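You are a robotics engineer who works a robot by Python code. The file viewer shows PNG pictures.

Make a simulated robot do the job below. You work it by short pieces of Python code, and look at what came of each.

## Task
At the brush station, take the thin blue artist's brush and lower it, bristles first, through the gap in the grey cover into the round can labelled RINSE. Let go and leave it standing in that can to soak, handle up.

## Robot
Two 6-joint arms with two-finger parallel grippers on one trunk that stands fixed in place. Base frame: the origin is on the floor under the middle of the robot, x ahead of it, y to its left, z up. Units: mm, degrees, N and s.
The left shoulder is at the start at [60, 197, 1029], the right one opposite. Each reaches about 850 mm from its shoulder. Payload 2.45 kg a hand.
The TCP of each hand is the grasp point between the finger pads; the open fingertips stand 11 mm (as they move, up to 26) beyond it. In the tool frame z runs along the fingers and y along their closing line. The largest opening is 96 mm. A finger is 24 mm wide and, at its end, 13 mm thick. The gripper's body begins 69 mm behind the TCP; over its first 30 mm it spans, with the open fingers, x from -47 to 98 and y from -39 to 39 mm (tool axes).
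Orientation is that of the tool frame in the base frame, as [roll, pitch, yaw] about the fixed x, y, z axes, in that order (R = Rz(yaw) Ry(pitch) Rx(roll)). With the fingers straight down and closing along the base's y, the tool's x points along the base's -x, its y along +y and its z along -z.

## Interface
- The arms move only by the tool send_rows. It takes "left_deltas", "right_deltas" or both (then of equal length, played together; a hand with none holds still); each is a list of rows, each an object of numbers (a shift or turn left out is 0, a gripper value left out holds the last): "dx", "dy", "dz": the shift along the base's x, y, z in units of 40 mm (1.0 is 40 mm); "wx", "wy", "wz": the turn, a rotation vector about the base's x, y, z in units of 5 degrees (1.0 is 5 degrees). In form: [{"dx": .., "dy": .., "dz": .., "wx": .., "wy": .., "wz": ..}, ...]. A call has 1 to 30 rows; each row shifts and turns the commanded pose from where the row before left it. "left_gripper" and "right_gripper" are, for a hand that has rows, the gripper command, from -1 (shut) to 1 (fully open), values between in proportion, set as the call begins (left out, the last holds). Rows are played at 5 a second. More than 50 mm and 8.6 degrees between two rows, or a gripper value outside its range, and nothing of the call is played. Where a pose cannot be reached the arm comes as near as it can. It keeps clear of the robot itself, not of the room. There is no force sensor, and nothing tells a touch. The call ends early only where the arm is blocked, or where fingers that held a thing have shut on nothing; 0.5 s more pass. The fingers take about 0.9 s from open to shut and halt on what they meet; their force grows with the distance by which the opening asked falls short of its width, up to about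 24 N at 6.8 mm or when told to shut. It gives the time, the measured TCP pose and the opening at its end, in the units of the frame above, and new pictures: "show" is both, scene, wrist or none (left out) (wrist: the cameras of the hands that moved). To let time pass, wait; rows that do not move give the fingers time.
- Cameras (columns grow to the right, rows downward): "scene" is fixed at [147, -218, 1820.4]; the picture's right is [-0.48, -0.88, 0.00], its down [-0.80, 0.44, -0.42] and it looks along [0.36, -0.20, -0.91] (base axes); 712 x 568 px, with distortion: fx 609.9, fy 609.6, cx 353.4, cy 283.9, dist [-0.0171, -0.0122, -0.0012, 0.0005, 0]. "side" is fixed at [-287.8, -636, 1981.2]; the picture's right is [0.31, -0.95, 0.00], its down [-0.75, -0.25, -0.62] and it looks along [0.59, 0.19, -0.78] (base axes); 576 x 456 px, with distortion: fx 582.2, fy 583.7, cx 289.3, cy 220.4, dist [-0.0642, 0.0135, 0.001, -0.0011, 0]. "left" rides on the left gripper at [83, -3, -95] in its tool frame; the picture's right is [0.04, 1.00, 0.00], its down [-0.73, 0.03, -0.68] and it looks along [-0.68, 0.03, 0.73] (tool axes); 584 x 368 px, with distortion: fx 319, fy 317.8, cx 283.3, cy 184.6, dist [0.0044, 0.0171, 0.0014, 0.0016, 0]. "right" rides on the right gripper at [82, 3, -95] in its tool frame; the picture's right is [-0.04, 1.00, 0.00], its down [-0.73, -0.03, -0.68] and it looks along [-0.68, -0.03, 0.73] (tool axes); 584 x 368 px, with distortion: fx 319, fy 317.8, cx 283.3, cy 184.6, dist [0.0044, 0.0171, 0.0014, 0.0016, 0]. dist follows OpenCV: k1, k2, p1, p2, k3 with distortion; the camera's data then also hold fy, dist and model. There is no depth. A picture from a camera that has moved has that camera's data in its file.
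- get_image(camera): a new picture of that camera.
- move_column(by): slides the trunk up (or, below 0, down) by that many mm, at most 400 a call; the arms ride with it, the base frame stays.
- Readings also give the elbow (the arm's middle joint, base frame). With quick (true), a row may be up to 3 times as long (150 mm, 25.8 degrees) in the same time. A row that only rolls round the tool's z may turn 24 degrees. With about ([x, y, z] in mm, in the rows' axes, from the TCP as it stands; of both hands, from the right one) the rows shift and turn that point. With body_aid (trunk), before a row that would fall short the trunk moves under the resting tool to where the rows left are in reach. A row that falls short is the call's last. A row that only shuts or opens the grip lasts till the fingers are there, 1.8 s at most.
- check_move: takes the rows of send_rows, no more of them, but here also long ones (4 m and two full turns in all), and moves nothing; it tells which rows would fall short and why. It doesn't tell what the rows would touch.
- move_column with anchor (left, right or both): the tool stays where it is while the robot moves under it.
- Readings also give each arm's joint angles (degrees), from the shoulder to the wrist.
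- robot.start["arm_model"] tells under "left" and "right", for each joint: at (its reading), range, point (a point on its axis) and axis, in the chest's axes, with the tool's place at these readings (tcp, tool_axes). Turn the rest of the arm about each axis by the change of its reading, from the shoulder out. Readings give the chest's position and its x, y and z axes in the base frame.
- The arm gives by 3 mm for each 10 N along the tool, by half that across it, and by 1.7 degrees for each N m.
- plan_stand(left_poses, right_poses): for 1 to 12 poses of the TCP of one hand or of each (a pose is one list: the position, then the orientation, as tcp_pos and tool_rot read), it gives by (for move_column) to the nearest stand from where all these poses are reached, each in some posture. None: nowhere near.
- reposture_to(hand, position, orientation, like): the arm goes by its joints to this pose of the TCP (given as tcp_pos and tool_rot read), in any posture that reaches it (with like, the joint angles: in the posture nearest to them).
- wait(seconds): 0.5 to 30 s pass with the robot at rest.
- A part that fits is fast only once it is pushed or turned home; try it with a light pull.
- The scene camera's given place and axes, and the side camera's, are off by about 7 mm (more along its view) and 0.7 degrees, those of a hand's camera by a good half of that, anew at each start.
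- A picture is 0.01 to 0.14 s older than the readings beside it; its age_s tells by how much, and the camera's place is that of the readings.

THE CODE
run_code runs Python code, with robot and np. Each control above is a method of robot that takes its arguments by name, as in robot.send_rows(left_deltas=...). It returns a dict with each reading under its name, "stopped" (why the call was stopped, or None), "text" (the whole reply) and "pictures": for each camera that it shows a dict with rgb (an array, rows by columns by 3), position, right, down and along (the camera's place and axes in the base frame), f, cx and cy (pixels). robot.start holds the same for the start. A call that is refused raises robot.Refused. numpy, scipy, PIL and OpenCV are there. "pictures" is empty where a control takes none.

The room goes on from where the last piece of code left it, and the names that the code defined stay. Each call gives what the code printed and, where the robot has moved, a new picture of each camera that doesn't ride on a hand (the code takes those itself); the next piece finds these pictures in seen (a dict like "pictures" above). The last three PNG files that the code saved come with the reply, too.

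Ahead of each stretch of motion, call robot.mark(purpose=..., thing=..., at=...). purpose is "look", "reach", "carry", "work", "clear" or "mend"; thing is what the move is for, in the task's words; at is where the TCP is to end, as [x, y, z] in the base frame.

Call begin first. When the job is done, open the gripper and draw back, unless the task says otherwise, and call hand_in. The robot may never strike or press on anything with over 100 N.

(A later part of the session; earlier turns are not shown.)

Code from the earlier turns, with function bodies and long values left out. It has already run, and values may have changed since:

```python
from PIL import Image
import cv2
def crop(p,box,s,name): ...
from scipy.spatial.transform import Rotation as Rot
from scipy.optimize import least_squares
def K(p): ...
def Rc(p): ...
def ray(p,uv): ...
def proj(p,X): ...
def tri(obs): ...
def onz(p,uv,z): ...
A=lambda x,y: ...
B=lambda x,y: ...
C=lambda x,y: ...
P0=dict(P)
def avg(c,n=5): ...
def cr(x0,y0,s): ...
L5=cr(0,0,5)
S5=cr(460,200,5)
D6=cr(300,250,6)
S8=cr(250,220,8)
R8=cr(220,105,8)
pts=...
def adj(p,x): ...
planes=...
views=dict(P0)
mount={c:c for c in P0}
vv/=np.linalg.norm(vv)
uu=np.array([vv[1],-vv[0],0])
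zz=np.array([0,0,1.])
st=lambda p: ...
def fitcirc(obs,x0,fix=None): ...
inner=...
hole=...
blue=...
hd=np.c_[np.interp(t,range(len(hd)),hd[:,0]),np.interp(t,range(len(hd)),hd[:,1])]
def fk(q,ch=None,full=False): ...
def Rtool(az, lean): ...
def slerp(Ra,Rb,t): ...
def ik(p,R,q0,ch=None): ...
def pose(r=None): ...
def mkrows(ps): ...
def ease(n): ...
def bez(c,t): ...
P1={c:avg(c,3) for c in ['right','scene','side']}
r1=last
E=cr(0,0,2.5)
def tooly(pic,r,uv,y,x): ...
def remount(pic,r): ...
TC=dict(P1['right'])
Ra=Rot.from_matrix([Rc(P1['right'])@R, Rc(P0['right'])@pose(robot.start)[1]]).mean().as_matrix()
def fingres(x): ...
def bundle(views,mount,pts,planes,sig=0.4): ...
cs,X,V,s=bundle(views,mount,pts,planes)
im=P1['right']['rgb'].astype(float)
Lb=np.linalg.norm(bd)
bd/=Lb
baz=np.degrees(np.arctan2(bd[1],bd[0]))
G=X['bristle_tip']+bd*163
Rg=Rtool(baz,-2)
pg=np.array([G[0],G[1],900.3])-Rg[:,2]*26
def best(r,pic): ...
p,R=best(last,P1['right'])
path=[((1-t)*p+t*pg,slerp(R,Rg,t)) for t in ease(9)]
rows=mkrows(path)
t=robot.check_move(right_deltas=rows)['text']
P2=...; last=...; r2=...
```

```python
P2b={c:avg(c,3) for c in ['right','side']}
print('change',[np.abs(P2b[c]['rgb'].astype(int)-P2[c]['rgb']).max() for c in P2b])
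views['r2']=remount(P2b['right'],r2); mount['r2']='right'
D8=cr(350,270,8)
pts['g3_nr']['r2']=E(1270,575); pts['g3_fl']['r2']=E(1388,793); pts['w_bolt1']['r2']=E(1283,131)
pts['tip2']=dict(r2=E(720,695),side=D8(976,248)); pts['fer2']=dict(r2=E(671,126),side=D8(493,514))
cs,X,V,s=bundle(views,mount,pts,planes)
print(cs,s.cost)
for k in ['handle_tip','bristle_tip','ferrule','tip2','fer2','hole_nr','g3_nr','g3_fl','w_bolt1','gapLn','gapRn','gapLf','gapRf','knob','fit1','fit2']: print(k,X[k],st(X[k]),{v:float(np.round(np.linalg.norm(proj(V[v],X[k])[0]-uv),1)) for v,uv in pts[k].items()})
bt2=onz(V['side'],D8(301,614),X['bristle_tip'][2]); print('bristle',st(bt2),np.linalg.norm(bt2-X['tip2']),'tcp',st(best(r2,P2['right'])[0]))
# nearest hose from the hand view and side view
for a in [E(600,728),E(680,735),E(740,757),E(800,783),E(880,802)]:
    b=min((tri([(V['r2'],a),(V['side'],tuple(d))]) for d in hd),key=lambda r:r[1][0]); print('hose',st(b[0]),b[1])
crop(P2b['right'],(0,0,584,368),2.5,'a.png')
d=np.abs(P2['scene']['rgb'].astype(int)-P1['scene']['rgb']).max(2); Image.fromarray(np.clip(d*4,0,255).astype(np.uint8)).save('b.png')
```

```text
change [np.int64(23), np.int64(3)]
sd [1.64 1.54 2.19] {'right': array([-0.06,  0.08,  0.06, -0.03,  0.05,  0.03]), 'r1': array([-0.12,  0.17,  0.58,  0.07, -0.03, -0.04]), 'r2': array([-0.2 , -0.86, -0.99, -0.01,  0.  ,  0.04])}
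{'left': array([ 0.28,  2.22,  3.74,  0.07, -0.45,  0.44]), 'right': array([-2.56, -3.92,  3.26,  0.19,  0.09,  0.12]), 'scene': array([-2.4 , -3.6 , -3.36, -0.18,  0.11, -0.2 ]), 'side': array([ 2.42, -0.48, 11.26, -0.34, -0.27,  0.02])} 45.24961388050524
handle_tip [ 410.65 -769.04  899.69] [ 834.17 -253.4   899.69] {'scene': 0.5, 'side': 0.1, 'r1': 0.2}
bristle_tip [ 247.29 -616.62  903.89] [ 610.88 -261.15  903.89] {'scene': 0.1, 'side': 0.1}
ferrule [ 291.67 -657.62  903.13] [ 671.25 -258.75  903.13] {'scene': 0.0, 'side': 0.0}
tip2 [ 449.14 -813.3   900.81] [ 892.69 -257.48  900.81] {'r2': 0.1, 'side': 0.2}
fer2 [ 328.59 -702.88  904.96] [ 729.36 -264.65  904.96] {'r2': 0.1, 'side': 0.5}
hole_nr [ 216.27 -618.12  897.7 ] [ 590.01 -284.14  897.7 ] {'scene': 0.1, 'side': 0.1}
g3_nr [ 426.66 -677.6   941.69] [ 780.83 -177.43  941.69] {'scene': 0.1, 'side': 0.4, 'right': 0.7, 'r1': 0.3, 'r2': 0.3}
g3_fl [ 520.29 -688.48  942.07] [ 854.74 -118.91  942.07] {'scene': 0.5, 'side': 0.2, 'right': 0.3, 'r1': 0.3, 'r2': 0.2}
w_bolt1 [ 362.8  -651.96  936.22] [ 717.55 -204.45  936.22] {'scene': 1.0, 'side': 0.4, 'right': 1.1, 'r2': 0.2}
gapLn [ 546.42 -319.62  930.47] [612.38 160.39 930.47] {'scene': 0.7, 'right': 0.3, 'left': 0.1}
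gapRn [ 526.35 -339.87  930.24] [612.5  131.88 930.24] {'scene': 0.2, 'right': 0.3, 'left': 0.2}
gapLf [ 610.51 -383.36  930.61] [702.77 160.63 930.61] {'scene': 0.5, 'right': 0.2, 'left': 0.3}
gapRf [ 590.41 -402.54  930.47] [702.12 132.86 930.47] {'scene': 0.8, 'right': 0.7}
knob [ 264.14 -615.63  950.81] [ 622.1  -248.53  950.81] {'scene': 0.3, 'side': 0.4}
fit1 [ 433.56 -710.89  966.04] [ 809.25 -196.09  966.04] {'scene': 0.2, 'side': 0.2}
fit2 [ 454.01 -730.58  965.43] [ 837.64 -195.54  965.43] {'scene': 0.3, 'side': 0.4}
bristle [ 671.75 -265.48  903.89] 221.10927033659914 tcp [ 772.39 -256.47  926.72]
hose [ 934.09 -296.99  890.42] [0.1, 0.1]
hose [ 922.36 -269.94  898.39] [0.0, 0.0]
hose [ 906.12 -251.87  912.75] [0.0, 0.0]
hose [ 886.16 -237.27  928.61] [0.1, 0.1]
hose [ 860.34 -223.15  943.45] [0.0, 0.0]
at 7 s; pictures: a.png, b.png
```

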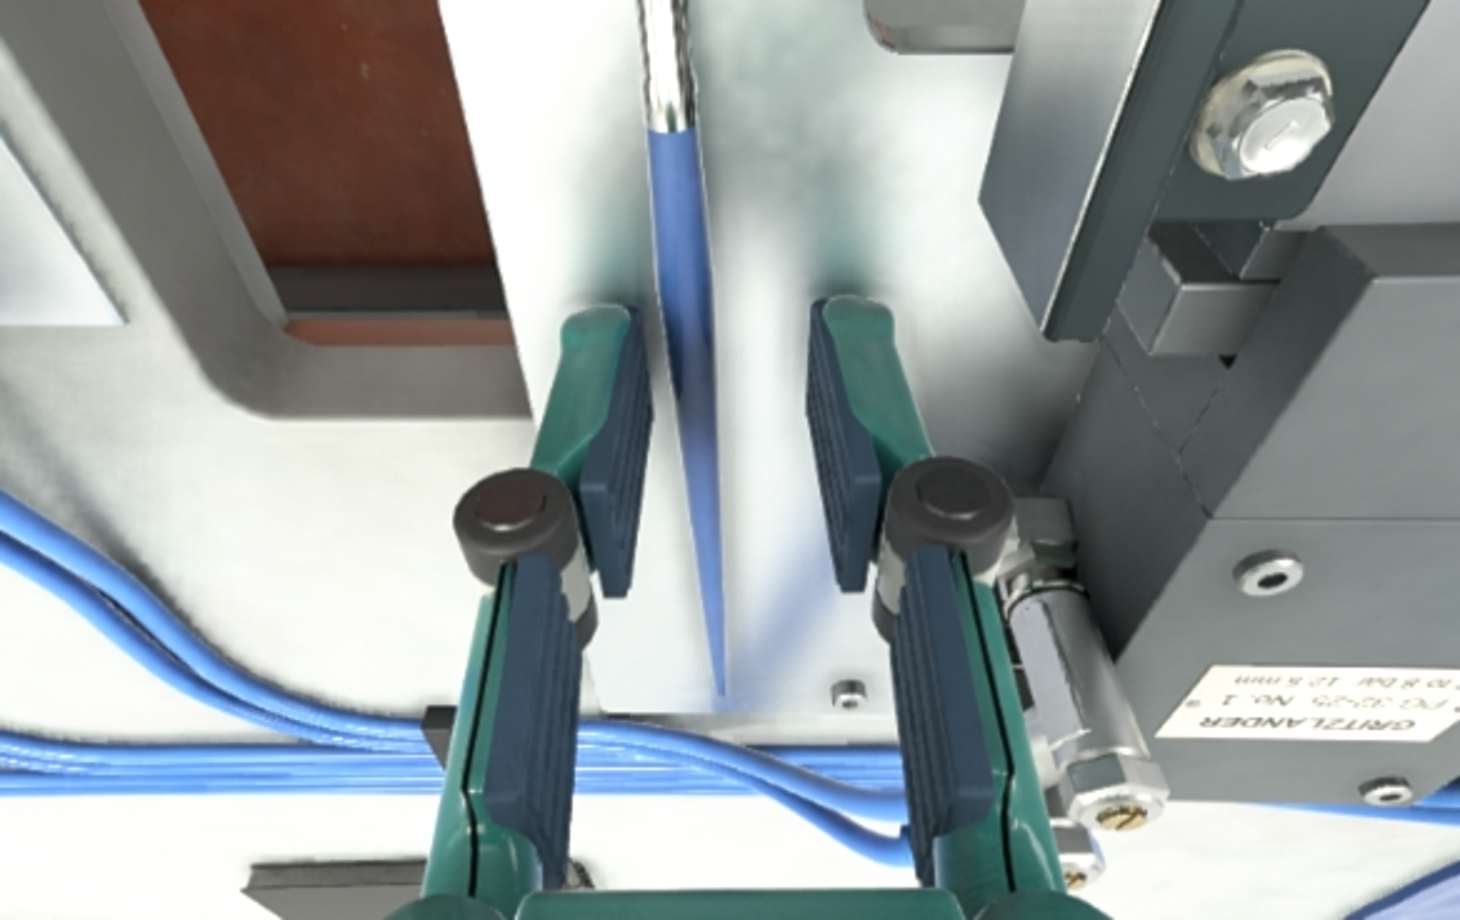

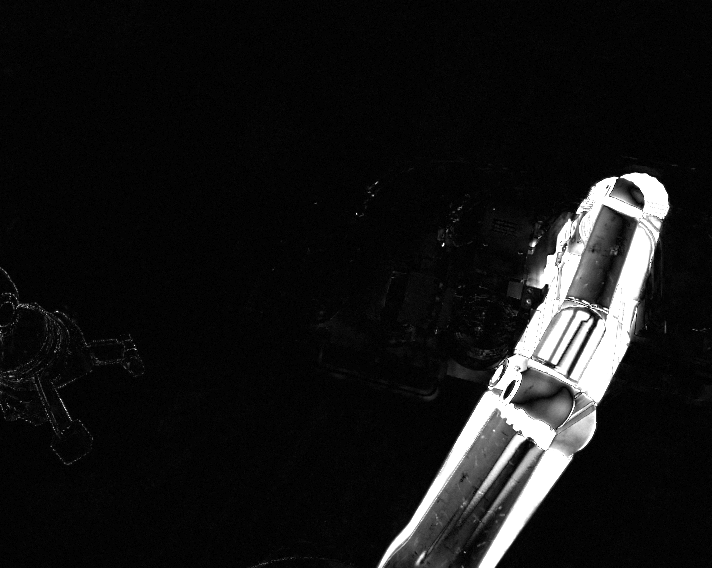

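```python
bd=X['tip2']-X['fer2']; bd/=np.linalg.norm(bd); baz=np.degrees(np.arctan2(bd[1],bd[0])); Lb=223.; BT=X['tip2']-bd*Lb; print(baz,st(BT))
print('connector',st(tri([(V['scene'],S5(445,122)),(V['side'],D6(865,195))])[0]))
def grasp(s_,a,zc=898.2):
    Rg=Rtool(baz,a); G=BT+bd*s_; pg=G-Rg[:,2]*26; pg[2]+=zc-(pg+Rg@np.array([11.5,0,26]))[2]; return pg,Rg
for s_ in [158,162]:
    for a in [-10,-11,-12,-13,-14]:
        pg,Rg=grasp(s_,a); print(s_,a,st(pg),ik(pg,Rg,last['right_joint angles']))
print(fk(last['right_joint angles'])[0])
print('tray edge',st(onz(V['scene'],S8(200,862),X['tray1'][2])),st(onz(V['right'],R8(950,235),X['tray1'][2])))
print('post',st(tri([(V['scene'],A(360,636)),(V['side'],B(157,437)),(V['right'],R8(757,58))])[0]))
for nm,o,x0 in [('blue',blue,[555,-355,890,54]),('inner',inner,[555,-355,925,45]),('hole',hole,[555,-355,856,55])]:
    c=fitcirc(o,x0)[0]; print(nm,c,st(c[:3]))
cx,cy,_,Rcan=fitcirc(blue,[555,-355,890,54])[0]
print('bottom in',fitcirc([('scene',S8(*p)) for p in [(400,492),(440,472),(480,462),(525,461)]],[cx,cy,820,52],{0:cx,1:cy,3:Rcan-1}))
print('bottom out',fitcirc([('left',L5(*p)) for p in [(380,88),(440,105),(530,195),(575,250)]],[cx,cy,820,52],{0:cx,1:cy,3:Rcan}))
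crop(P1['scene'],(260,225,450,410),6,'a.png')
```

```text
-42.48837133538885 [ 669.97 -267.26  906.47]
connector [ 838.27 -213.05  951.79]
158 -10 [ 823.26 -260.53  925.8 ] (array([ 56.65,  56.44,   0.  ,  13.2 ,  -8.1 ,  82.14, -16.5 ]), np.float64(7.6))
158 -11 [ 822.82 -260.55  925.92] (array([ 56.78,  56.41,   0.  ,  13.2 ,  -7.74,  81.78, -16.66]), np.float64(4.9))
158 -12 [ 822.37 -260.57  926.02] (array([ 56.91,  56.38,   0.  ,  13.2 ,  -7.38,  81.42, -16.82]), np.float64(2.1))
158 -13 [ 821.93 -260.59  926.12] (array([ 57.04,  53.56,   0.  ,  19.27,  -7.09,  77.67, -16.59]), np.float64(0.0))
158 -14 [ 821.49 -260.61  926.21] (array([ 57.18,  49.69,   0.  ,  27.64,  -6.87,  72.23, -16.23]), np.float64(0.0))
162 -10 [ 827.26 -260.35  925.8 ] (array([ 56.54,  56.53,   0.  ,  13.2 ,  -8.16,  81.54, -16.39]), np.float64(10.1))
162 -11 [ 826.81 -260.37  925.92] (array([ 56.67,  56.5 ,   0.  ,  13.2 ,  -7.81,  81.17, -16.54]), np.float64(7.4))
162 -12 [ 826.37 -260.39  926.02] (array([ 56.8 ,  56.47,   0.  ,  13.2 ,  -7.44,  80.81, -16.71]), np.float64(4.6))
162 -13 [ 825.92 -260.41  926.12] (array([ 56.93,  56.44,   0.  ,  13.2 ,  -7.08,  80.44, -16.88]), np.float64(1.9))
162 -14 [ 825.48 -260.43  926.21] (array([ 57.06,  53.14,   0.  ,  20.33,  -6.8 ,  76.07, -16.6 ]), np.float64(0.0))
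[ 363.34 -728.23  929.46]
tray edge [574.7  186.68 850.65] [574.82 179.82 850.65]
post [555.68  97.57 901.  ]
blue [ 562.97 -356.14  898.37   53.81] [649.9  146.26 898.37]
inner [ 559.61 -354.64  923.51   40.64] [646.47 144.95 923.51]
hole [ 563.31 -356.89  851.38   56.45] [650.68 145.97 851.38]
bottom in (array([ 562.96, -356.15,  808.91,   52.81]), array([-1.2, -0. ,  0.6,  0.6, -0. , -0.1, -0. ]))
bottom out (array([ 562.97, -356.14,  790.89,   53.81]), array([-1. ,  1.7, -1.9,  1.2,  0. ,  0. ,  0. ]))
at 7 s; pictures: a.png
```

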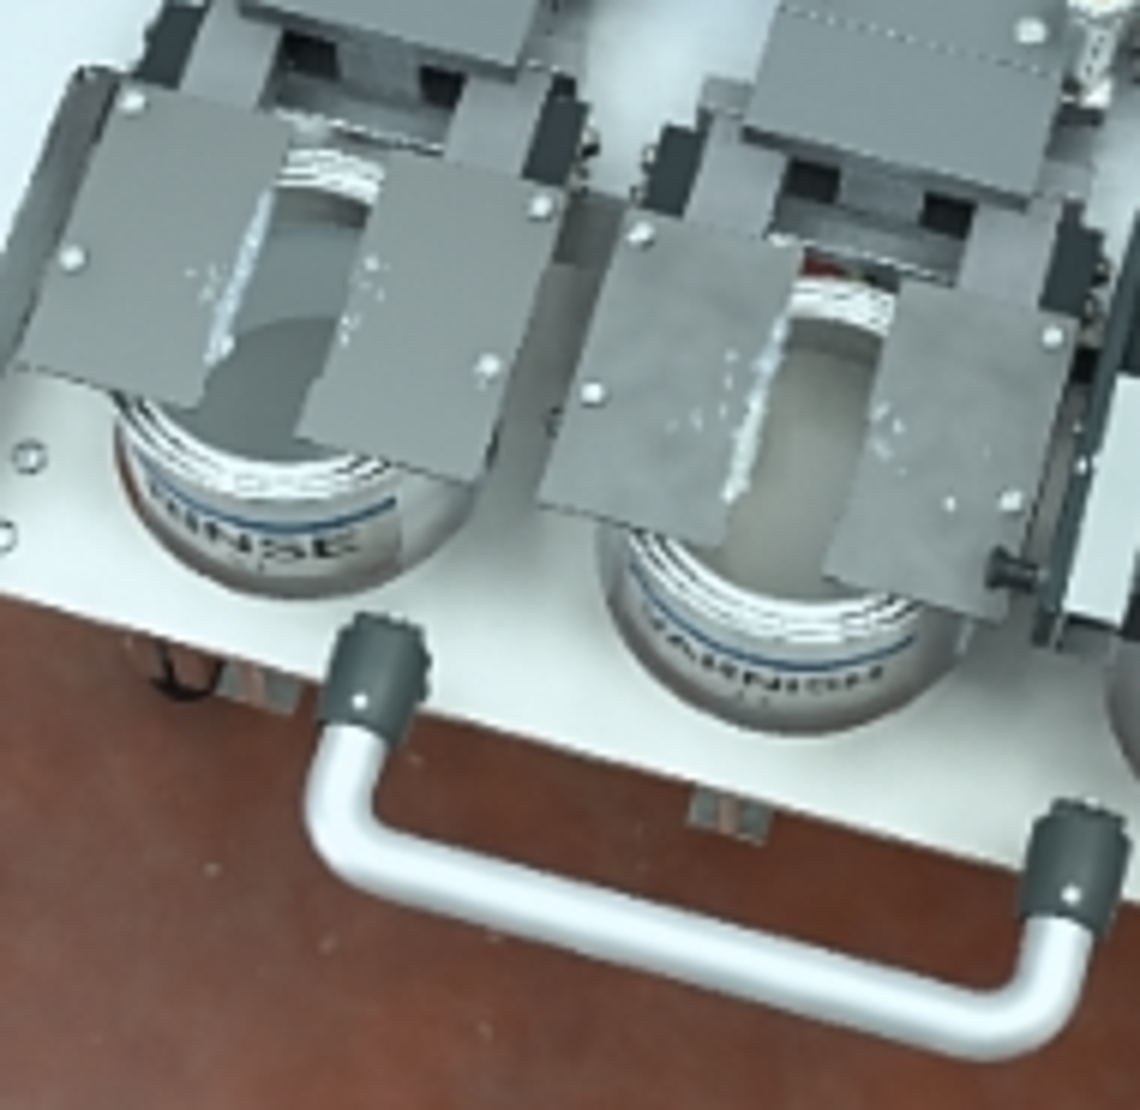

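```python
def overlay(pic,Vc,p,R,box,s,name,ysh,w=16,h=16,d0=0,d1=26):
    im=np.array(Image.fromarray(pic['rgb']).crop(box).resize(((box[2]-box[0])*s,(box[3]-box[1])*s),Image.BICUBIC))
    c=np.array([82.5,ysh,-95]); al=np.array([-.68,0,.73]); dn=np.array([-.73,0,-.68]); rt=np.array([0,1,0])
    cor=np.array([c+i*w*rt+j*h*dn-k*al for i in(-1,1) for j in(-1,1) for k in(d0,d1)])
    uv=(proj(Vc,p+cor@R.T)-box[:2]+.5)*s-.5
    for i in range(8):
        for j in range(i):
            if bin(i^j).count('1')==1: cv2.line(im,tuple(uv[i].astype(int)),tuple(uv[j].astype(int)),(255,255,0),1)
    Image.fromarray(im).save(name); return cor
pl=np.array(last['left_tcp_pos']); Rl=Rot.from_euler('xyz',last['left_tool_rot'],degrees=True).as_matrix()
print(overlay(P2['scene'],V['scene'],pl,Rl,(20,370,130,480),8,'a.png',-3))
overlay(P2['side'],V['side'],pl,Rl,(55,50,165,150),8,'b.png',-3)
overlay(P2['side'],V['side'],*pose(),(370,270,470,350),9,'c.png',3)
```

```text
[[  94.18  -19.    -84.12]
 [ 111.86  -19.   -103.1 ]
 [  70.82  -19.   -105.88]
 [  88.5   -19.   -124.86]
 [  94.18   13.    -84.12]
 [ 111.86   13.   -103.1 ]
 [  70.82   13.   -105.88]
 [  88.5    13.   -124.86]]
at 7 s; pictures: a.png, b.png, c.png
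```

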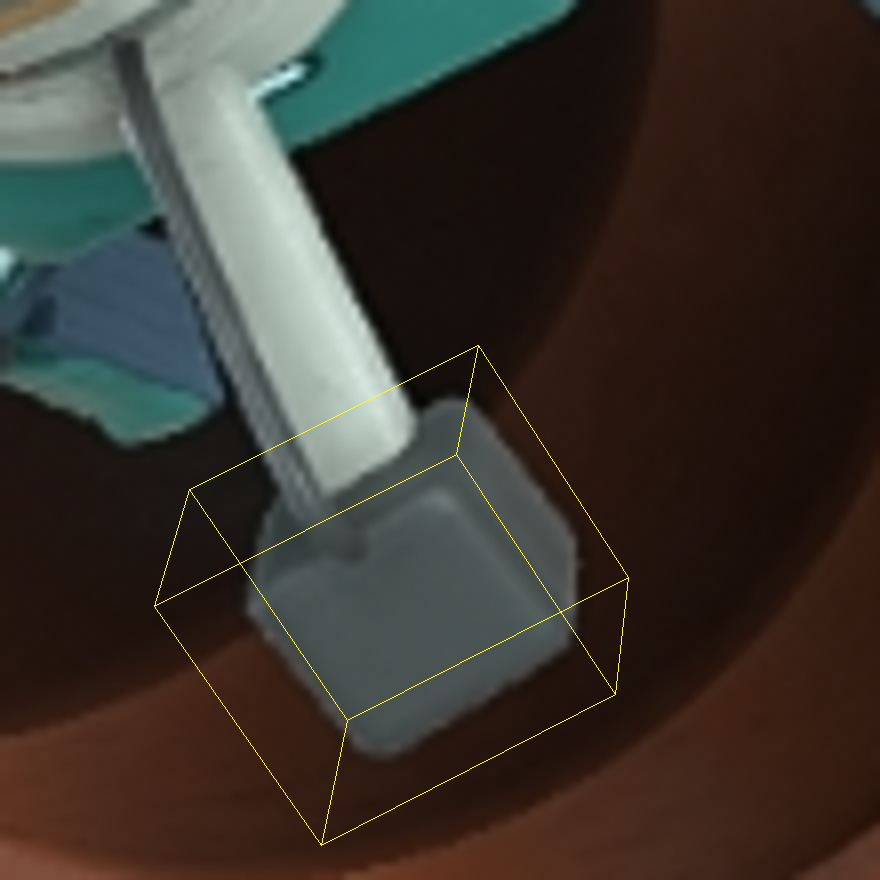

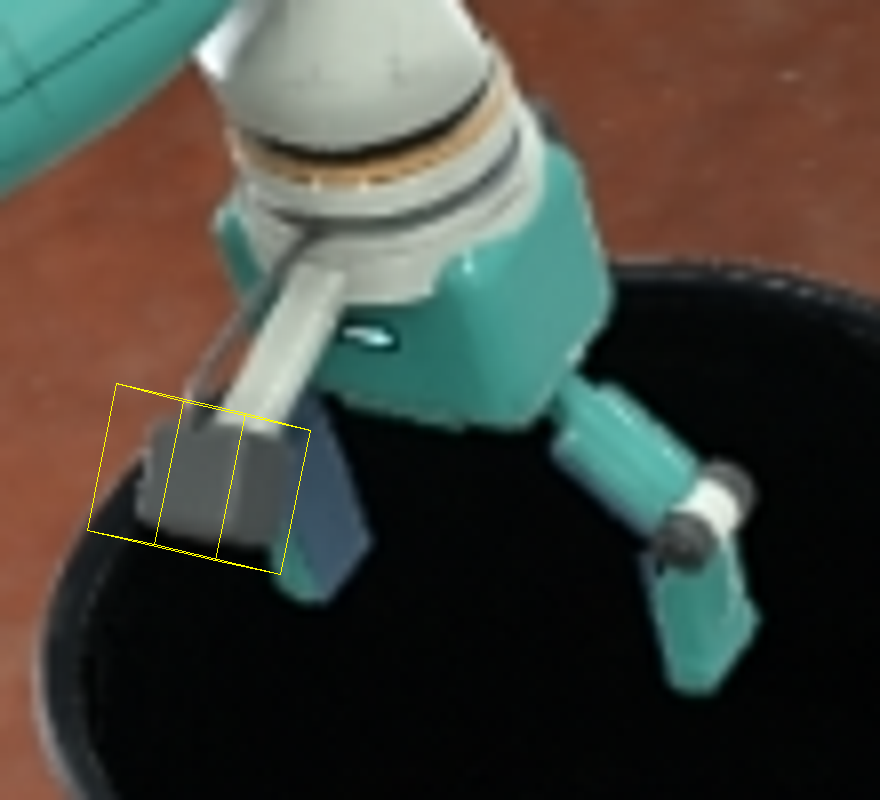

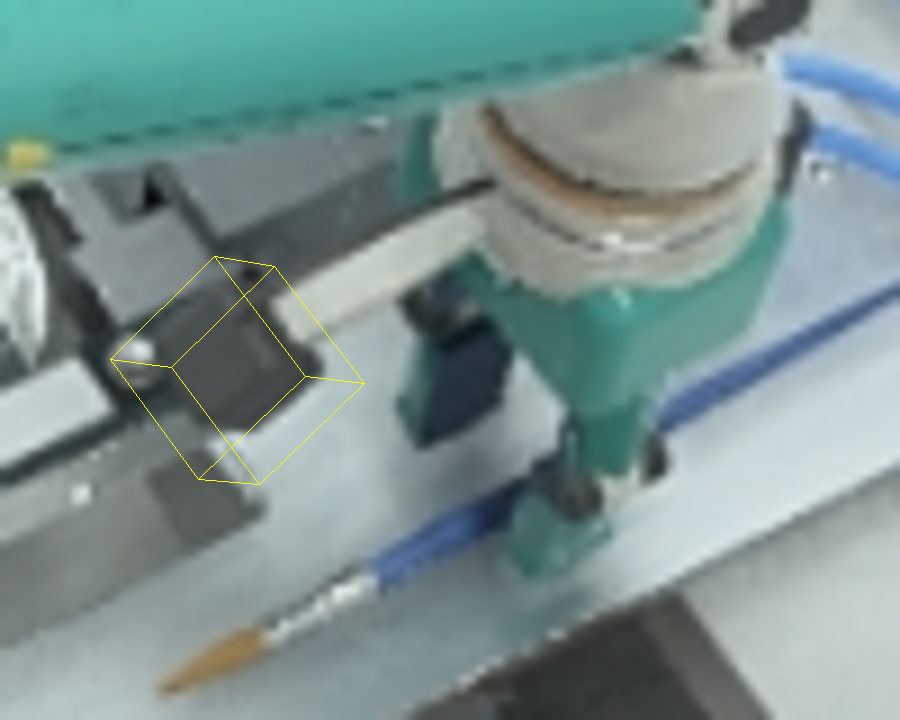

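```python
pg,Rg=grasp(161,-14.5); pg=pg-0.7*vv
p,R=best(last,P2['right']); print(st(pg),ik(pg,Rg,last['right_joint angles']))
path=[((1-t)*p+t*pg+zz*4*4*t*(1-t),slerp(R,Rg,t)) for t in ease(9)]
rows=mkrows(path); t=robot.check_move(right_deltas=rows)['text']; print(t)
if 'every row' in t:
    robot.mark(purpose='reach',thing="thin blue artist's brush",at=[float(x) for x in pg])
    last=robot.send_rows(right_deltas=rows,right_gripper=-0.5); print(last['text'])
    P3={c:avg(c,3) for c in ['right','scene','side']}; r3=last
    print(st(best(last,P3['right'])[0]))
    crop(P3['right'],(0,0,584,368),2.5,'a.png')
    crop(P3['side'],(350,270,490,385),8,'b.png')
```

```text
[ 824.26 -261.19  926.25] (array([ 57.23,  50.42,   0.  ,  26.17,  -6.67,  72.48, -16.42]), np.float64(0.0))
every row is in reach
t: 9.2
left_tcp_pos: [436.7, -48.0, 1203.9]
left_tool_rot: [180.0, 0.0, -180.0]
left_grip_width: 96.0
left_joint angles: [-44.2, 40.1, 0.0, 45.7, -14.9, 107.8, 41.4]
left_elbow: [234.0, 114.0, 1305.6]
right_tcp_pos: [396.7, -767.2, 927.0]
right_tool_rot: [179.6, 14.2, 137.8]
right_grip_width: 23.9
right_joint angles: [57.5, 51.6, 0.0, 23.0, -6.2, 74.8, -17.1]
right_elbow: [213.7, -481.8, 1115.9]
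right joints allow a turn about the tool's z of: [190.0, -150.0]
trunk travel left (down, up): [-504.0, 86.0]
chest position: [0.2, -0.4, 1028.4]
chest axes: [[1.0, 0.0, -0.0004], [0.0, 1.0, 0.0001], [0.0004, -0.0001, 1.0]]
[ 823.7  -261.68  926.6 ]
at 9 s; pictures: scene, side, a.png, b.png
```

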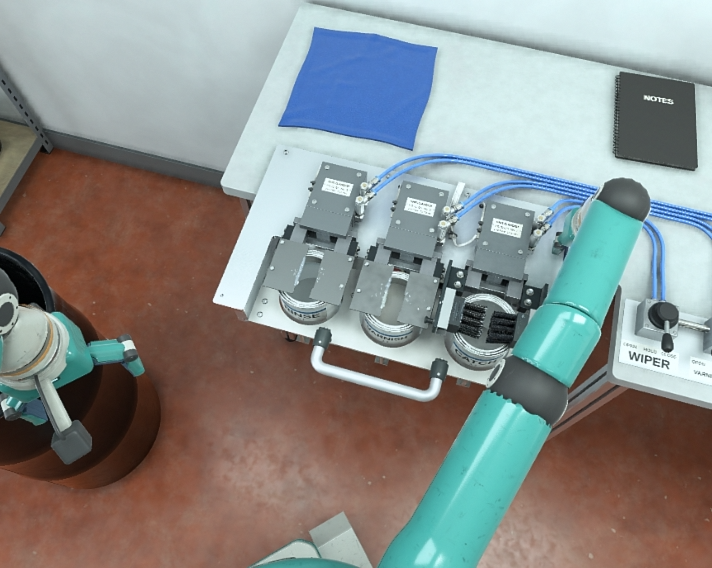

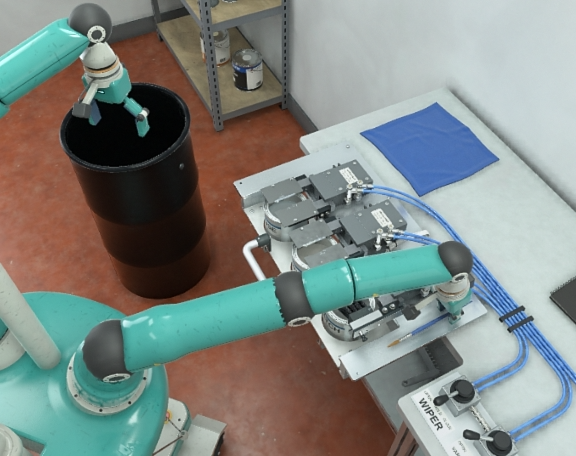

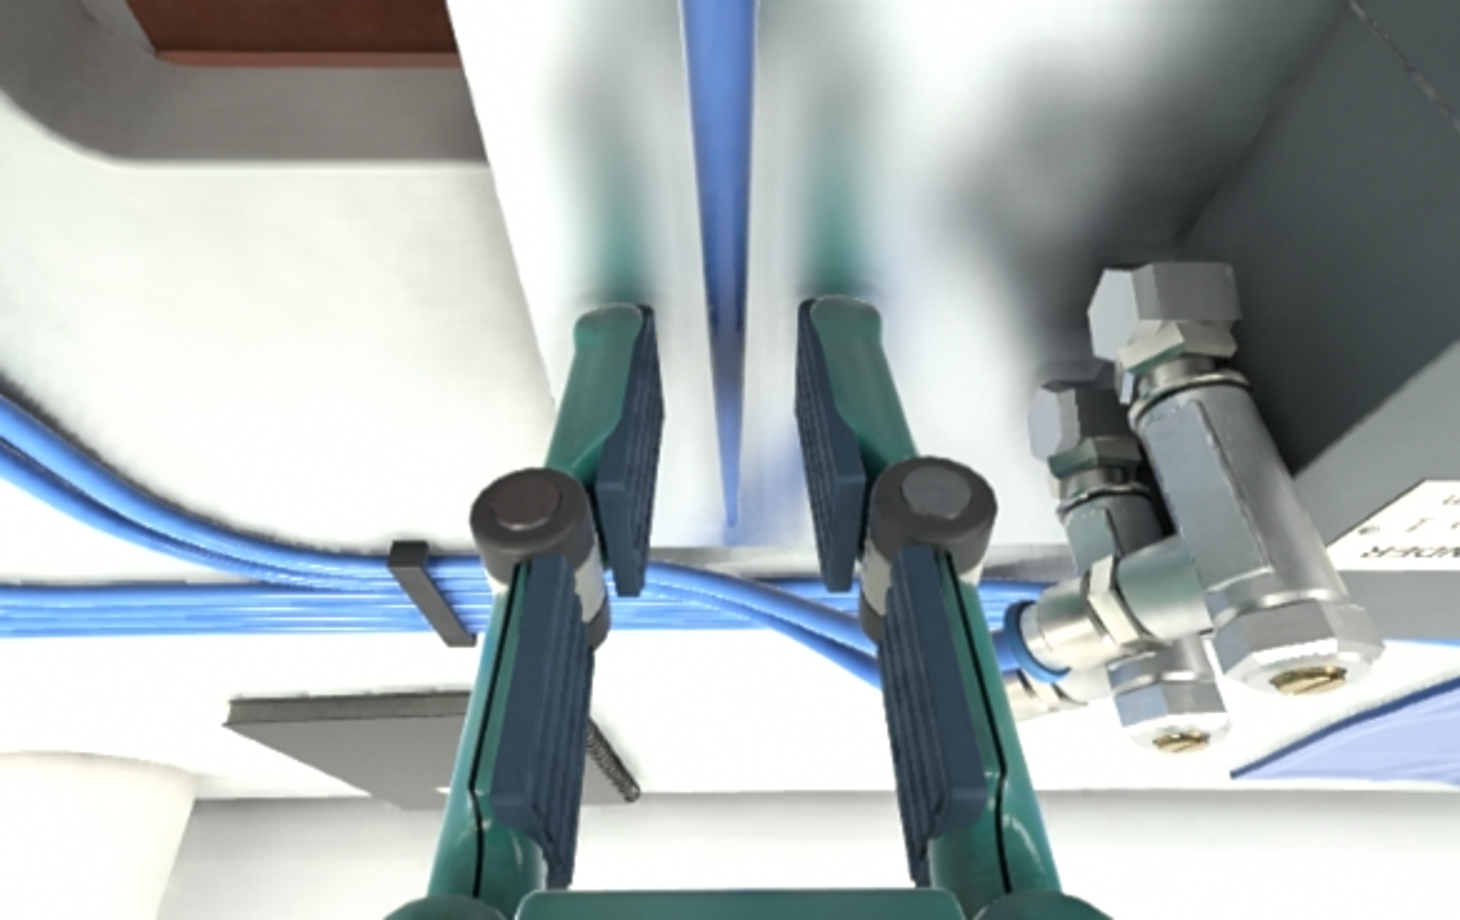

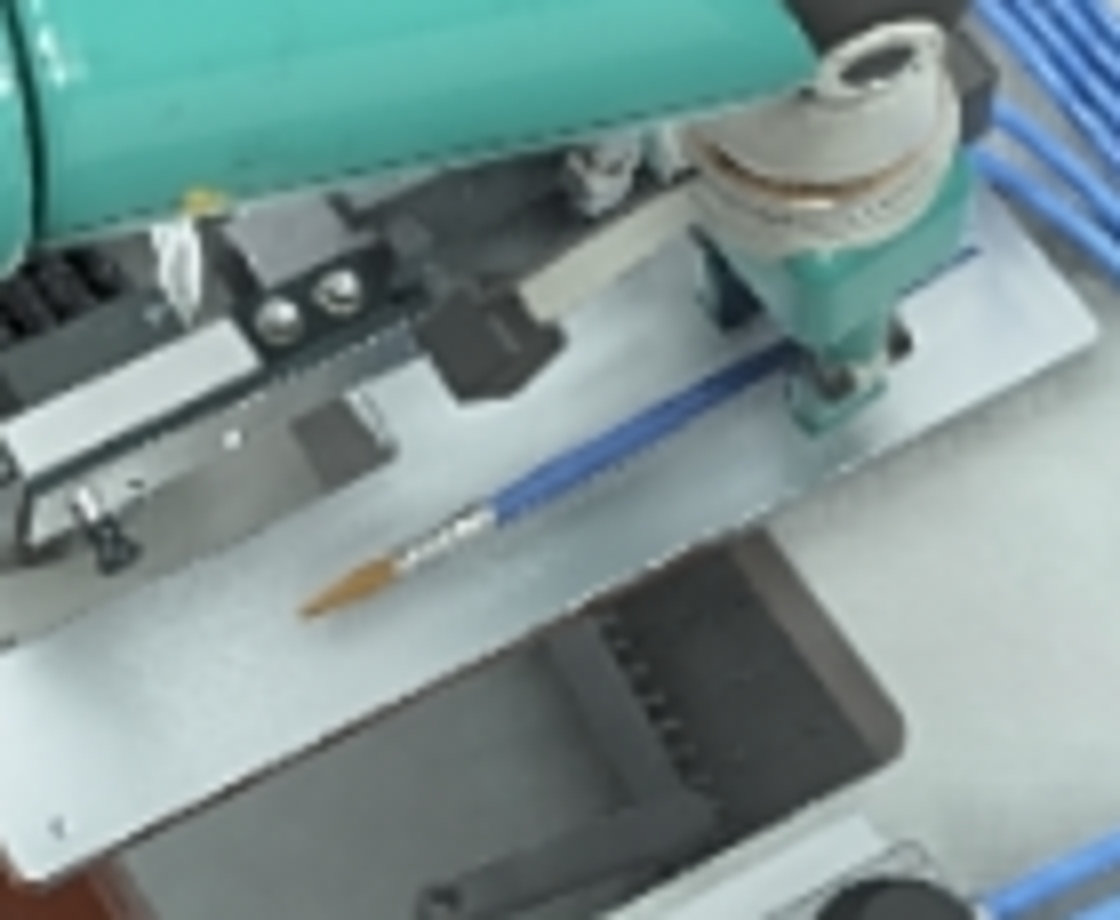

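```python
last=robot.send_rows(right_deltas=[dict(dz=-0.9/40),{},{},{}],right_gripper=-1); print(last['text'])
P4={c:avg(c,3) for c in ['right','side']}; r4=last
print(st(best(last,P4['right'])[0]))
crop(P4['right'],(150,0,434,280),4,'a.png')
crop(P4['side'],(350,270,490,385),8,'b.png')
```

```text
t: 10.5
left_tcp_pos: [435.9, -47.4, 1203.1]
left_tool_rot: [180.0, 0.0, -180.0]
left_grip_width: 96.0
left_joint angles: [-44.2, 40.1, 0.0, 45.7, -14.9, 107.8, 41.4]
left_elbow: [234.0, 114.0, 1305.6]
right_tcp_pos: [397.9, -768.2, 925.1]
right_tool_rot: [179.6, 14.1, 137.7]
right_grip_width: 6.5
right_joint angles: [57.4, 51.5, 0.0, 23.5, -6.2, 74.5, -17.0]
right_elbow: [213.8, -480.2, 1118.4]
right joints allow a turn about the tool's z of: [190.0, -150.0]
trunk travel left (down, up): [-504.0, 86.0]
chest position: [0.3, -0.4, 1028.4]
chest axes: [[1.0, 0.0, -0.0006], [0.0, 1.0, 0.0001], [0.0006, -0.0001, 1.0]]
[ 824.35 -261.28  924.71]
at 11 s; pictures: scene, side, a.png, b.png
```

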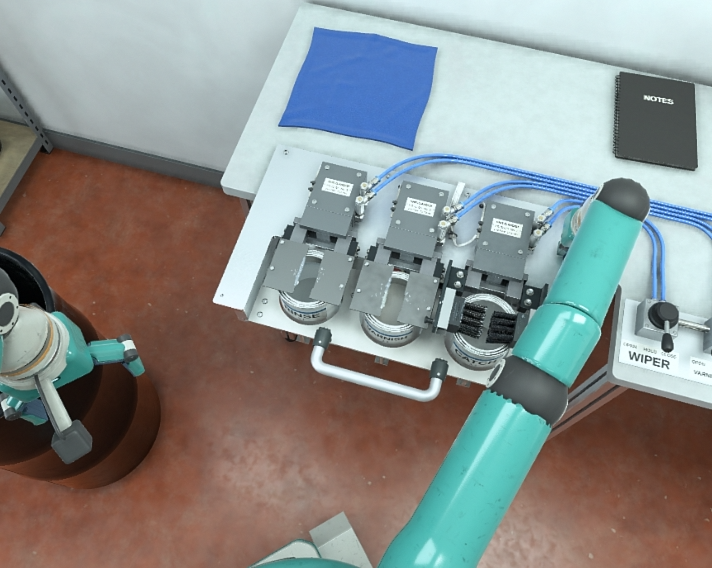

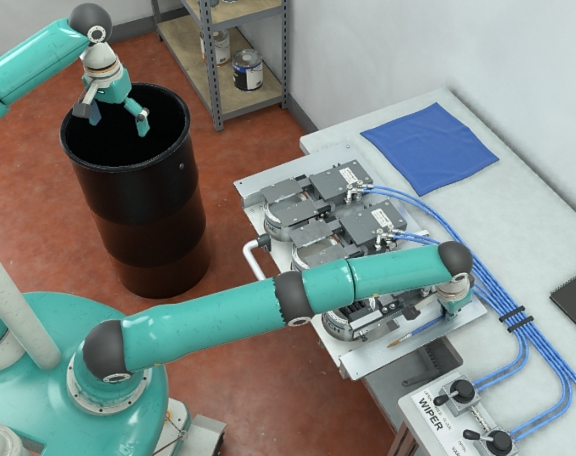

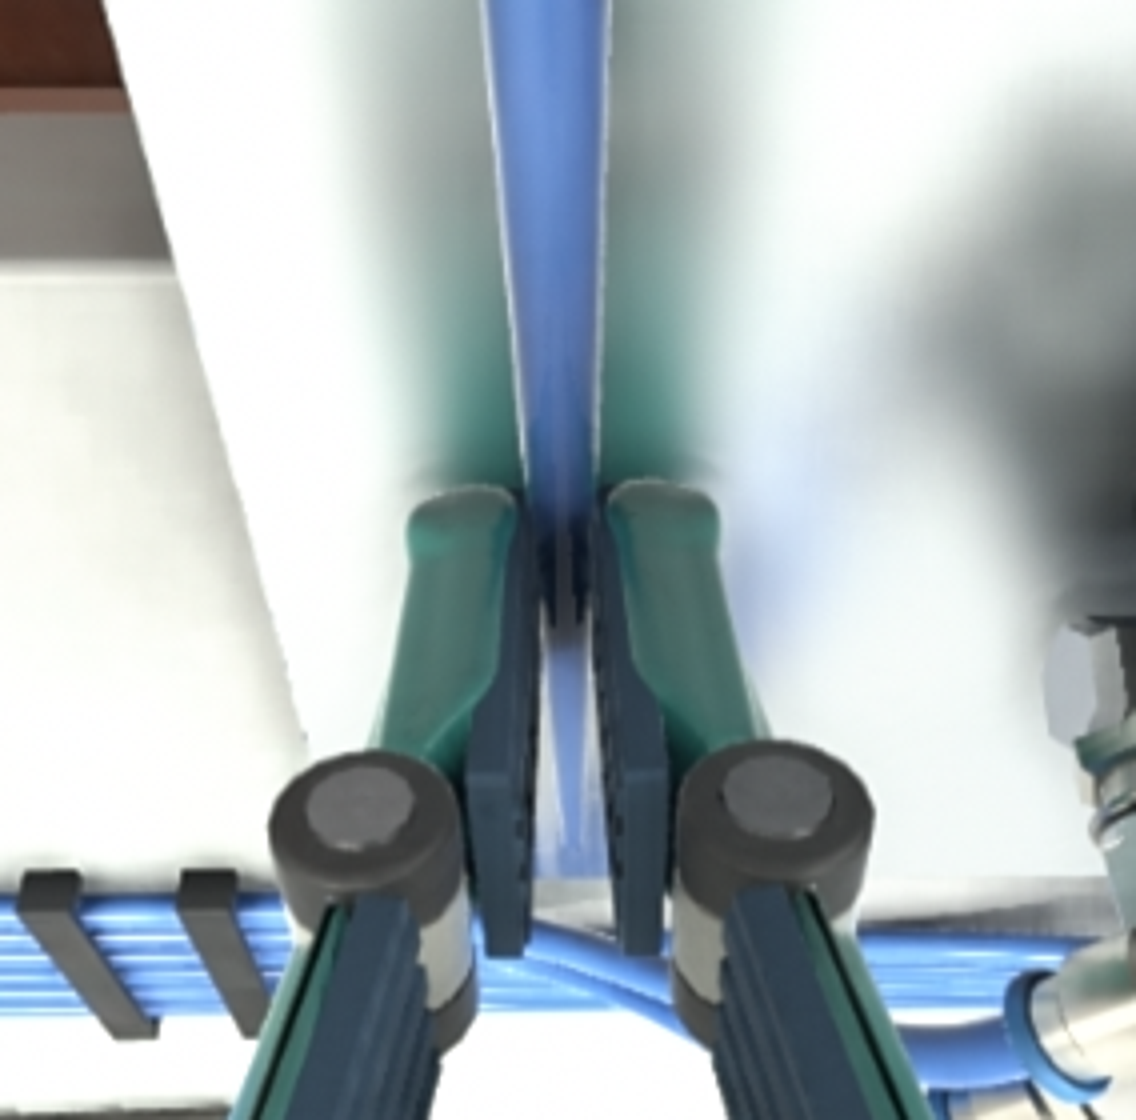

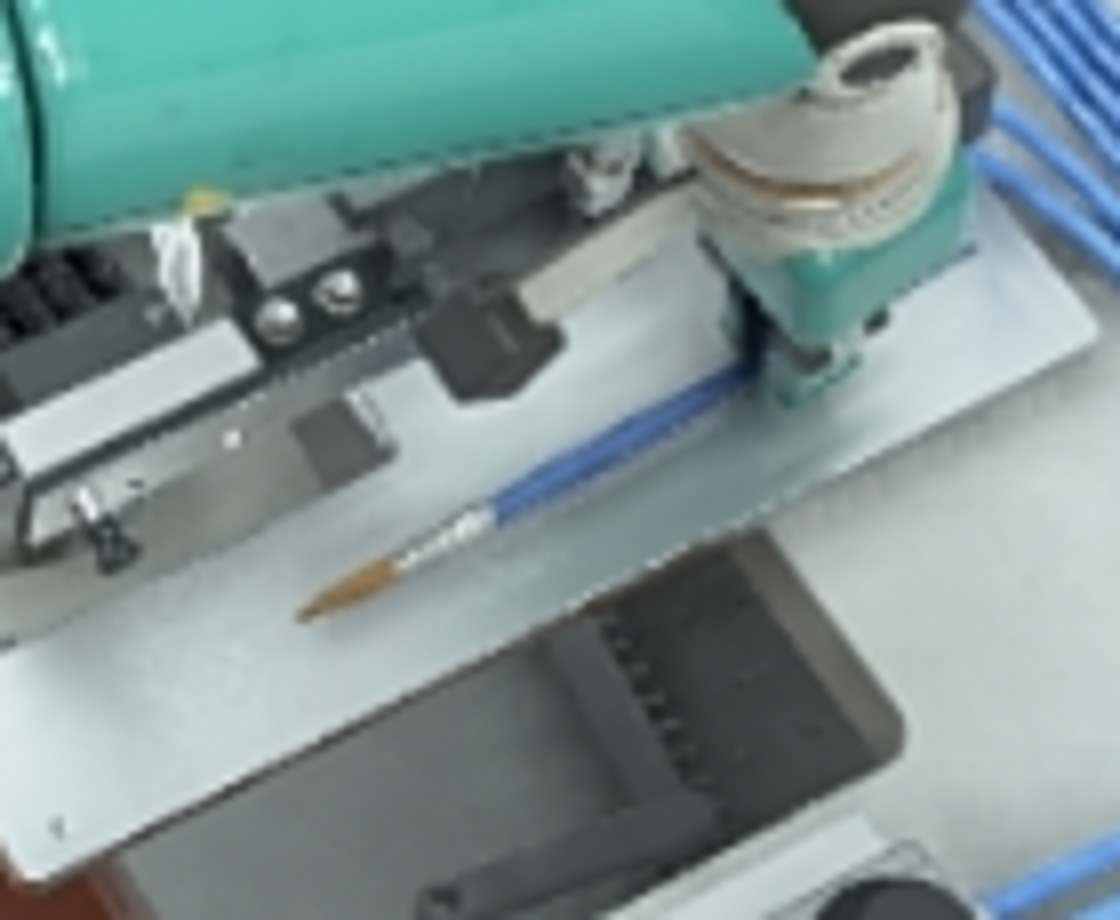

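```python
p,R=best(last,P4['right']); pG,RG=p,R
tipT=R.T@(BT-p); topT=R.T@(X['tip2']-p); print(tipT,topT)
pl_=p+zz*115-uu*52
path=[((1-t)*p+t*pl_,R) for t in ease(9)]
rows=mkrows(path); t=robot.check_move(right_deltas=rows)['text']; print(t)
if 'every row' in t:
    robot.mark(purpose='carry',thing="thin blue artist's brush",at=[float(x) for x in 673*uu+146*vv+958*zz])
    last=robot.send_rows(right_deltas=rows); print(last['text'])
    P5={c:avg(c,3) for c in ['right','scene','side']}; r5=last
    p,R=best(last,P5['right']); print(st(p))
    print((proj(V['side'],[p+R@tipT,p+R@topT])-[330,250]+.5)*8)
    crop(P5['right'],(150,0,434,280),4,'a.png')
    crop(P5['side'],(330,250,470,365),8,'b.png')
```

```text
[154.28   1.44 -19.94] [-60.56   0.29  39.85]
every row is in reach
t: 12.8
left_tcp_pos: [435.9, -47.4, 1203.1]
left_tool_rot: [180.0, 0.0, -180.0]
left_grip_width: 96.0
left_joint angles: [-44.2, 40.1, 0.0, 45.7, -14.9, 107.8, 41.4]
left_elbow: [234.0, 114.0, 1305.6]
right_tcp_pos: [361.5, -731.3, 1039.3]
right_tool_rot: [179.6, 14.2, 137.7]
right_grip_width: 6.5
right_joint angles: [56.4, 31.7, 0.0, 41.2, -6.7, 76.6, -16.2]
right_elbow: [176.9, -451.2, 1216.6]
right joints allow a turn about the tool's z of: [180.0, -150.0]
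trunk travel left (down, up): [-504.0, 86.0]
chest position: [0.3, -0.4, 1028.4]
chest axes: [[1.0, 0.0, -0.0006], [0.0, 1.0, 0.0001], [0.0006, -0.0001, 1.0]]
[ 772.41 -261.53 1039.45]
[[ 338.58  646.55]
 [1086.45  252.05]]
at 13 s; pictures: scene, side, a.png, b.png
```

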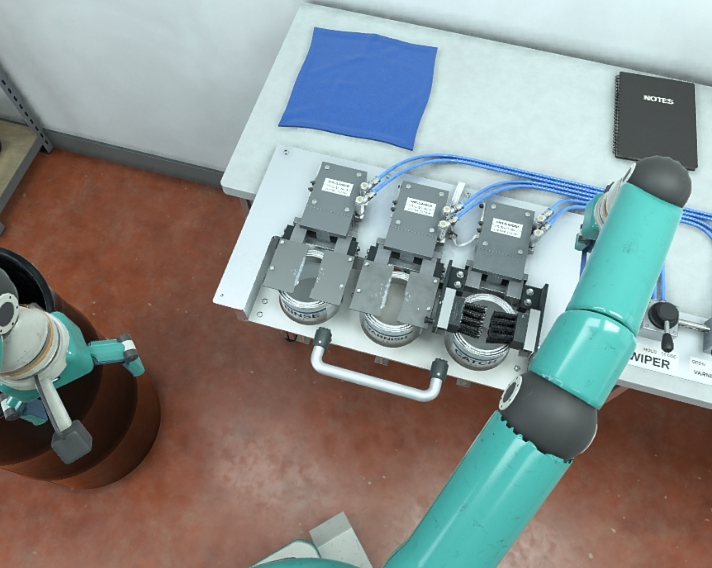

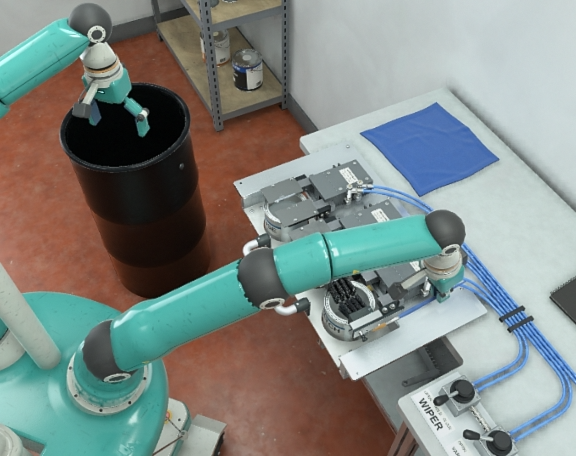

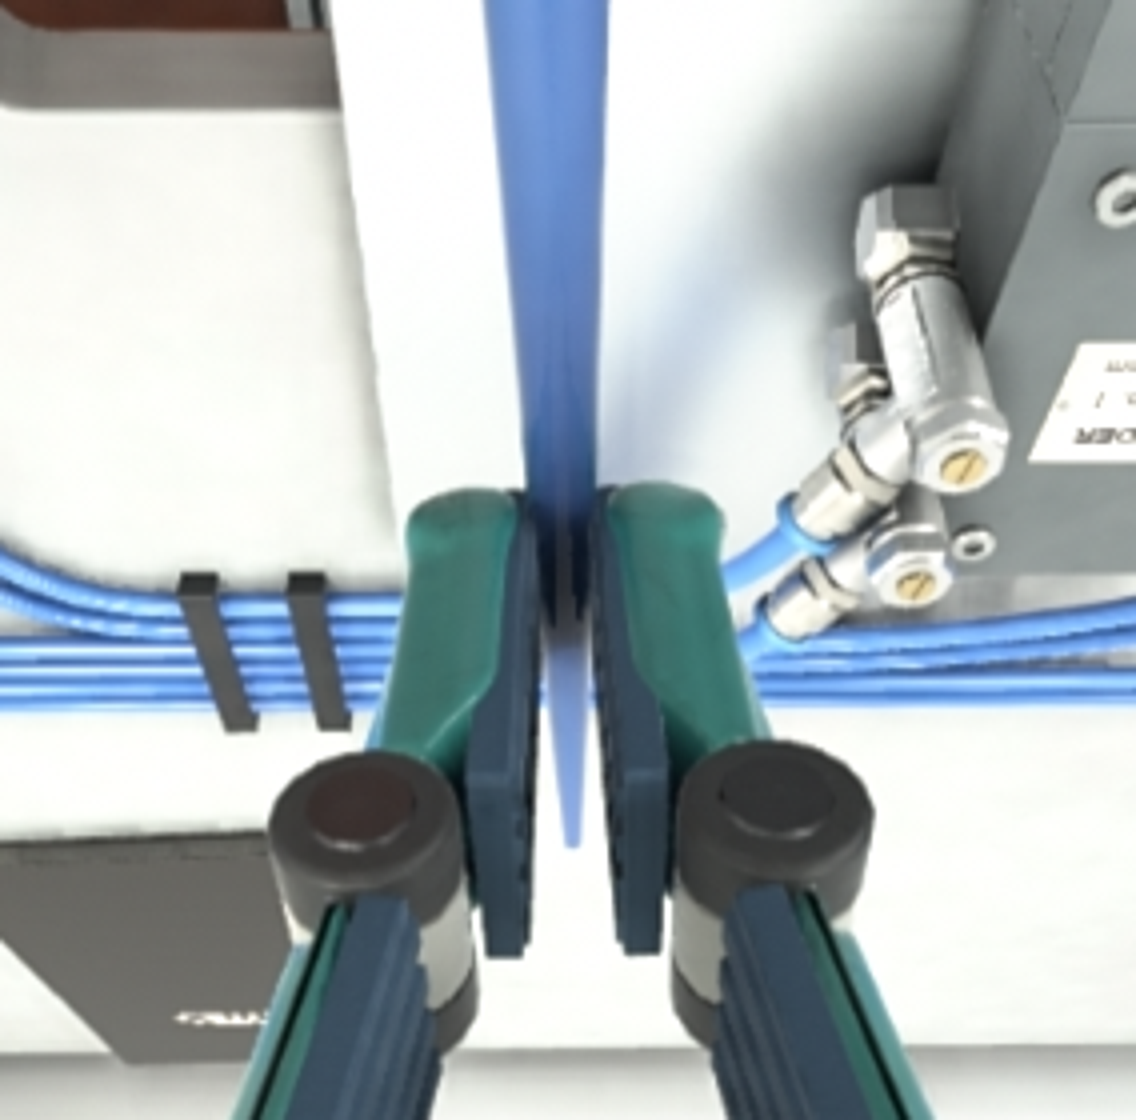

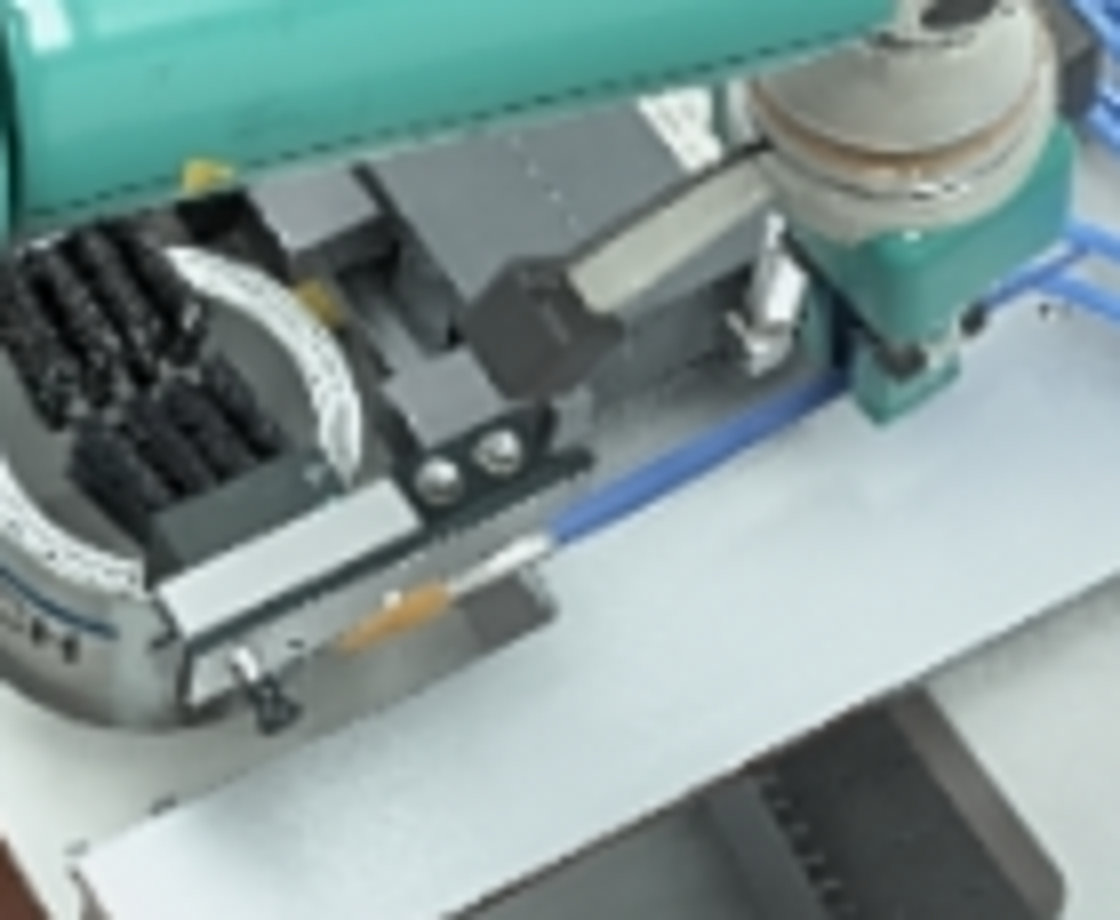

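```python
np.set_printoptions(precision=1,suppress=True)
S=np.c_[uu,vv,zz]
def Rfor(b):
    # tool orientation giving the brush a lean of b deg toward +u
    d=topT-tipT; d/=np.linalg.norm(d); y=np.array([0,1.,0]); y-=d*(d@y); y/=np.linalg.norm(y)
    D=uu*np.sin(np.radians(b))+zz*np.cos(np.radians(b))
    return np.c_[D,vv,np.cross(D,vv)]@np.c_[d,y,np.cross(d,y)].T
Rf=Rfor(19)
p,R=best(last,P5['right']); t0=p+R@tipT; t1=S@[655,146,957]; t2=S@[643.5,146,808]
print(st(t0))
cam=np.array([[94,3,-84],[112,3,-103],[71,3,-106],[30,0,-69],[12,0,26]])
path=[]
for t in ease(28):
    Rt=slerp(R,Rf,t); tp=bez([t0,S@[630,-150,1040],S@[655,140,1030],t1],t); path.append((tp-Rt@tipT,Rt))
q=np.array(last['right_joint angles'])
for i,(pp,RR) in enumerate(path+[((1-t)*t1+t*t2-Rf@tipT,Rf) for t in (.5,1)]):
    qn,e=ik(pp,RR,q); dq=np.abs(qn-q).max(); q=qn
    if i%2==0: print(i,st(pp+RR@tipT),q,e,round(dq,1),fk(q,full=True)[2][5])
print([st(pp+RR@c) for c in cam])
rows=mkrows(path); print(robot.check_move(right_deltas=mkrows(path+[(t2-Rf@tipT,Rf)]))['text'])
```

```text
[ 618.1 -267.5 1020.9]
0 [ 618.1 -267.5 1020.9] [ 56.3  31.9   0.   41.5  -6.7  76.2 -16.2] 0.0 0.4 [ 320.  -695.6 1254.3]
2 [ 618.6 -262.3 1021.8] [ 55.8  30.3   0.   44.2  -6.7  74.1 -15.6] 0.0 2.0 [ 321.  -689.3 1256.9]
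4 [ 620.2 -246.5 1023.8] [ 54.   26.3   0.   51.   -7.2  68.7 -13.6] 0.0 3.8 [ 324.3 -670.9 1263.6]
6 [ 622.8 -219.4 1026.4] [50.8 21.1  0.  59.9 -8.7 61.  -9.8] 0.0 4.6 [ 331.3 -640.4 1272. ]
8 [ 626.4 -180.8 1028.6] [ 45.8  15.7   0.   69.5 -12.5  51.9  -3.2] 0.0 4.8 [ 343.  -598.3 1279.4]
10 [ 630.9 -132.1 1029.4] [ 38.8  11.1   0.   78.9 -21.   42.6   8.4] 0.0 6.6 [ 359.1 -546.4 1283.1]
12 [ 635.9  -76.4 1027.9] [ 30.4   8.1   0.   87.3 -37.2  35.   27.8] 0.0 10.8 [ 378.5 -487.9 1280.7]
14 [ 641.   -18.9 1023.5] [ 21.5   7.3   0.   94.2 -61.6  32.   55.1] 0.0 14.4 [ 398.7 -427.4 1271. ]
16 [ 645.7   34.8 1016. ] [ 13.4   8.6   0.   99.8 -86.2  35.1  82.4] 0.0 13.0 [ 416.7 -369.8 1253.6]
18 [ 649.6   79.6 1005.6] [   7.1   11.4    0.   104.3 -104.1   42.3  102.5] 0.0 9.1 [ 430.1 -319.8 1229.8]
20 [652.3 112.5 993.3] [   2.9   14.7    0.   108.2 -116.    50.8  116.2] 0.0 6.2 [ 437.3 -280.4 1201.9]
22 [654.  132.7 980.3] [   0.4   17.9    0.   111.7 -123.9   59.   125.6] 0.0 4.3 [ 438.5 -252.8 1173.2]
24 [654.8 142.5 968.6] [  -0.7   20.4    0.   114.9 -129.1   66.   132.1] 0.0 3.3 [ 435.7 -235.9 1147.8]
26 [655.  145.6 960.2] [  -1.    22.1    0.   117.1 -132.2   70.9  136.1] 0.0 2.1 [ 431.7 -227.4 1129.9]
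28 [655. 146. 957.] [  -1.    22.7    0.   118.  -133.3   72.7  137.4] 0.0 0.5 [ 429.9 -224.8 1123.2]
30 [643.5 146.  808. ] [   5.9   43.2    0.   121.6 -142.6   88.6  156.1] 0.0 11.1 [ 421.8 -216.7  974.3]
[array([583.2, 147.8, 872. ]), array([563.1, 147.7, 855.2]), array([562.6, 147.8, 896.3]), array([602. , 145.1, 935. ]), array([697.9, 145.3, 947.3])]
every row is in reach
at 13 s; pictures: scene, side
```

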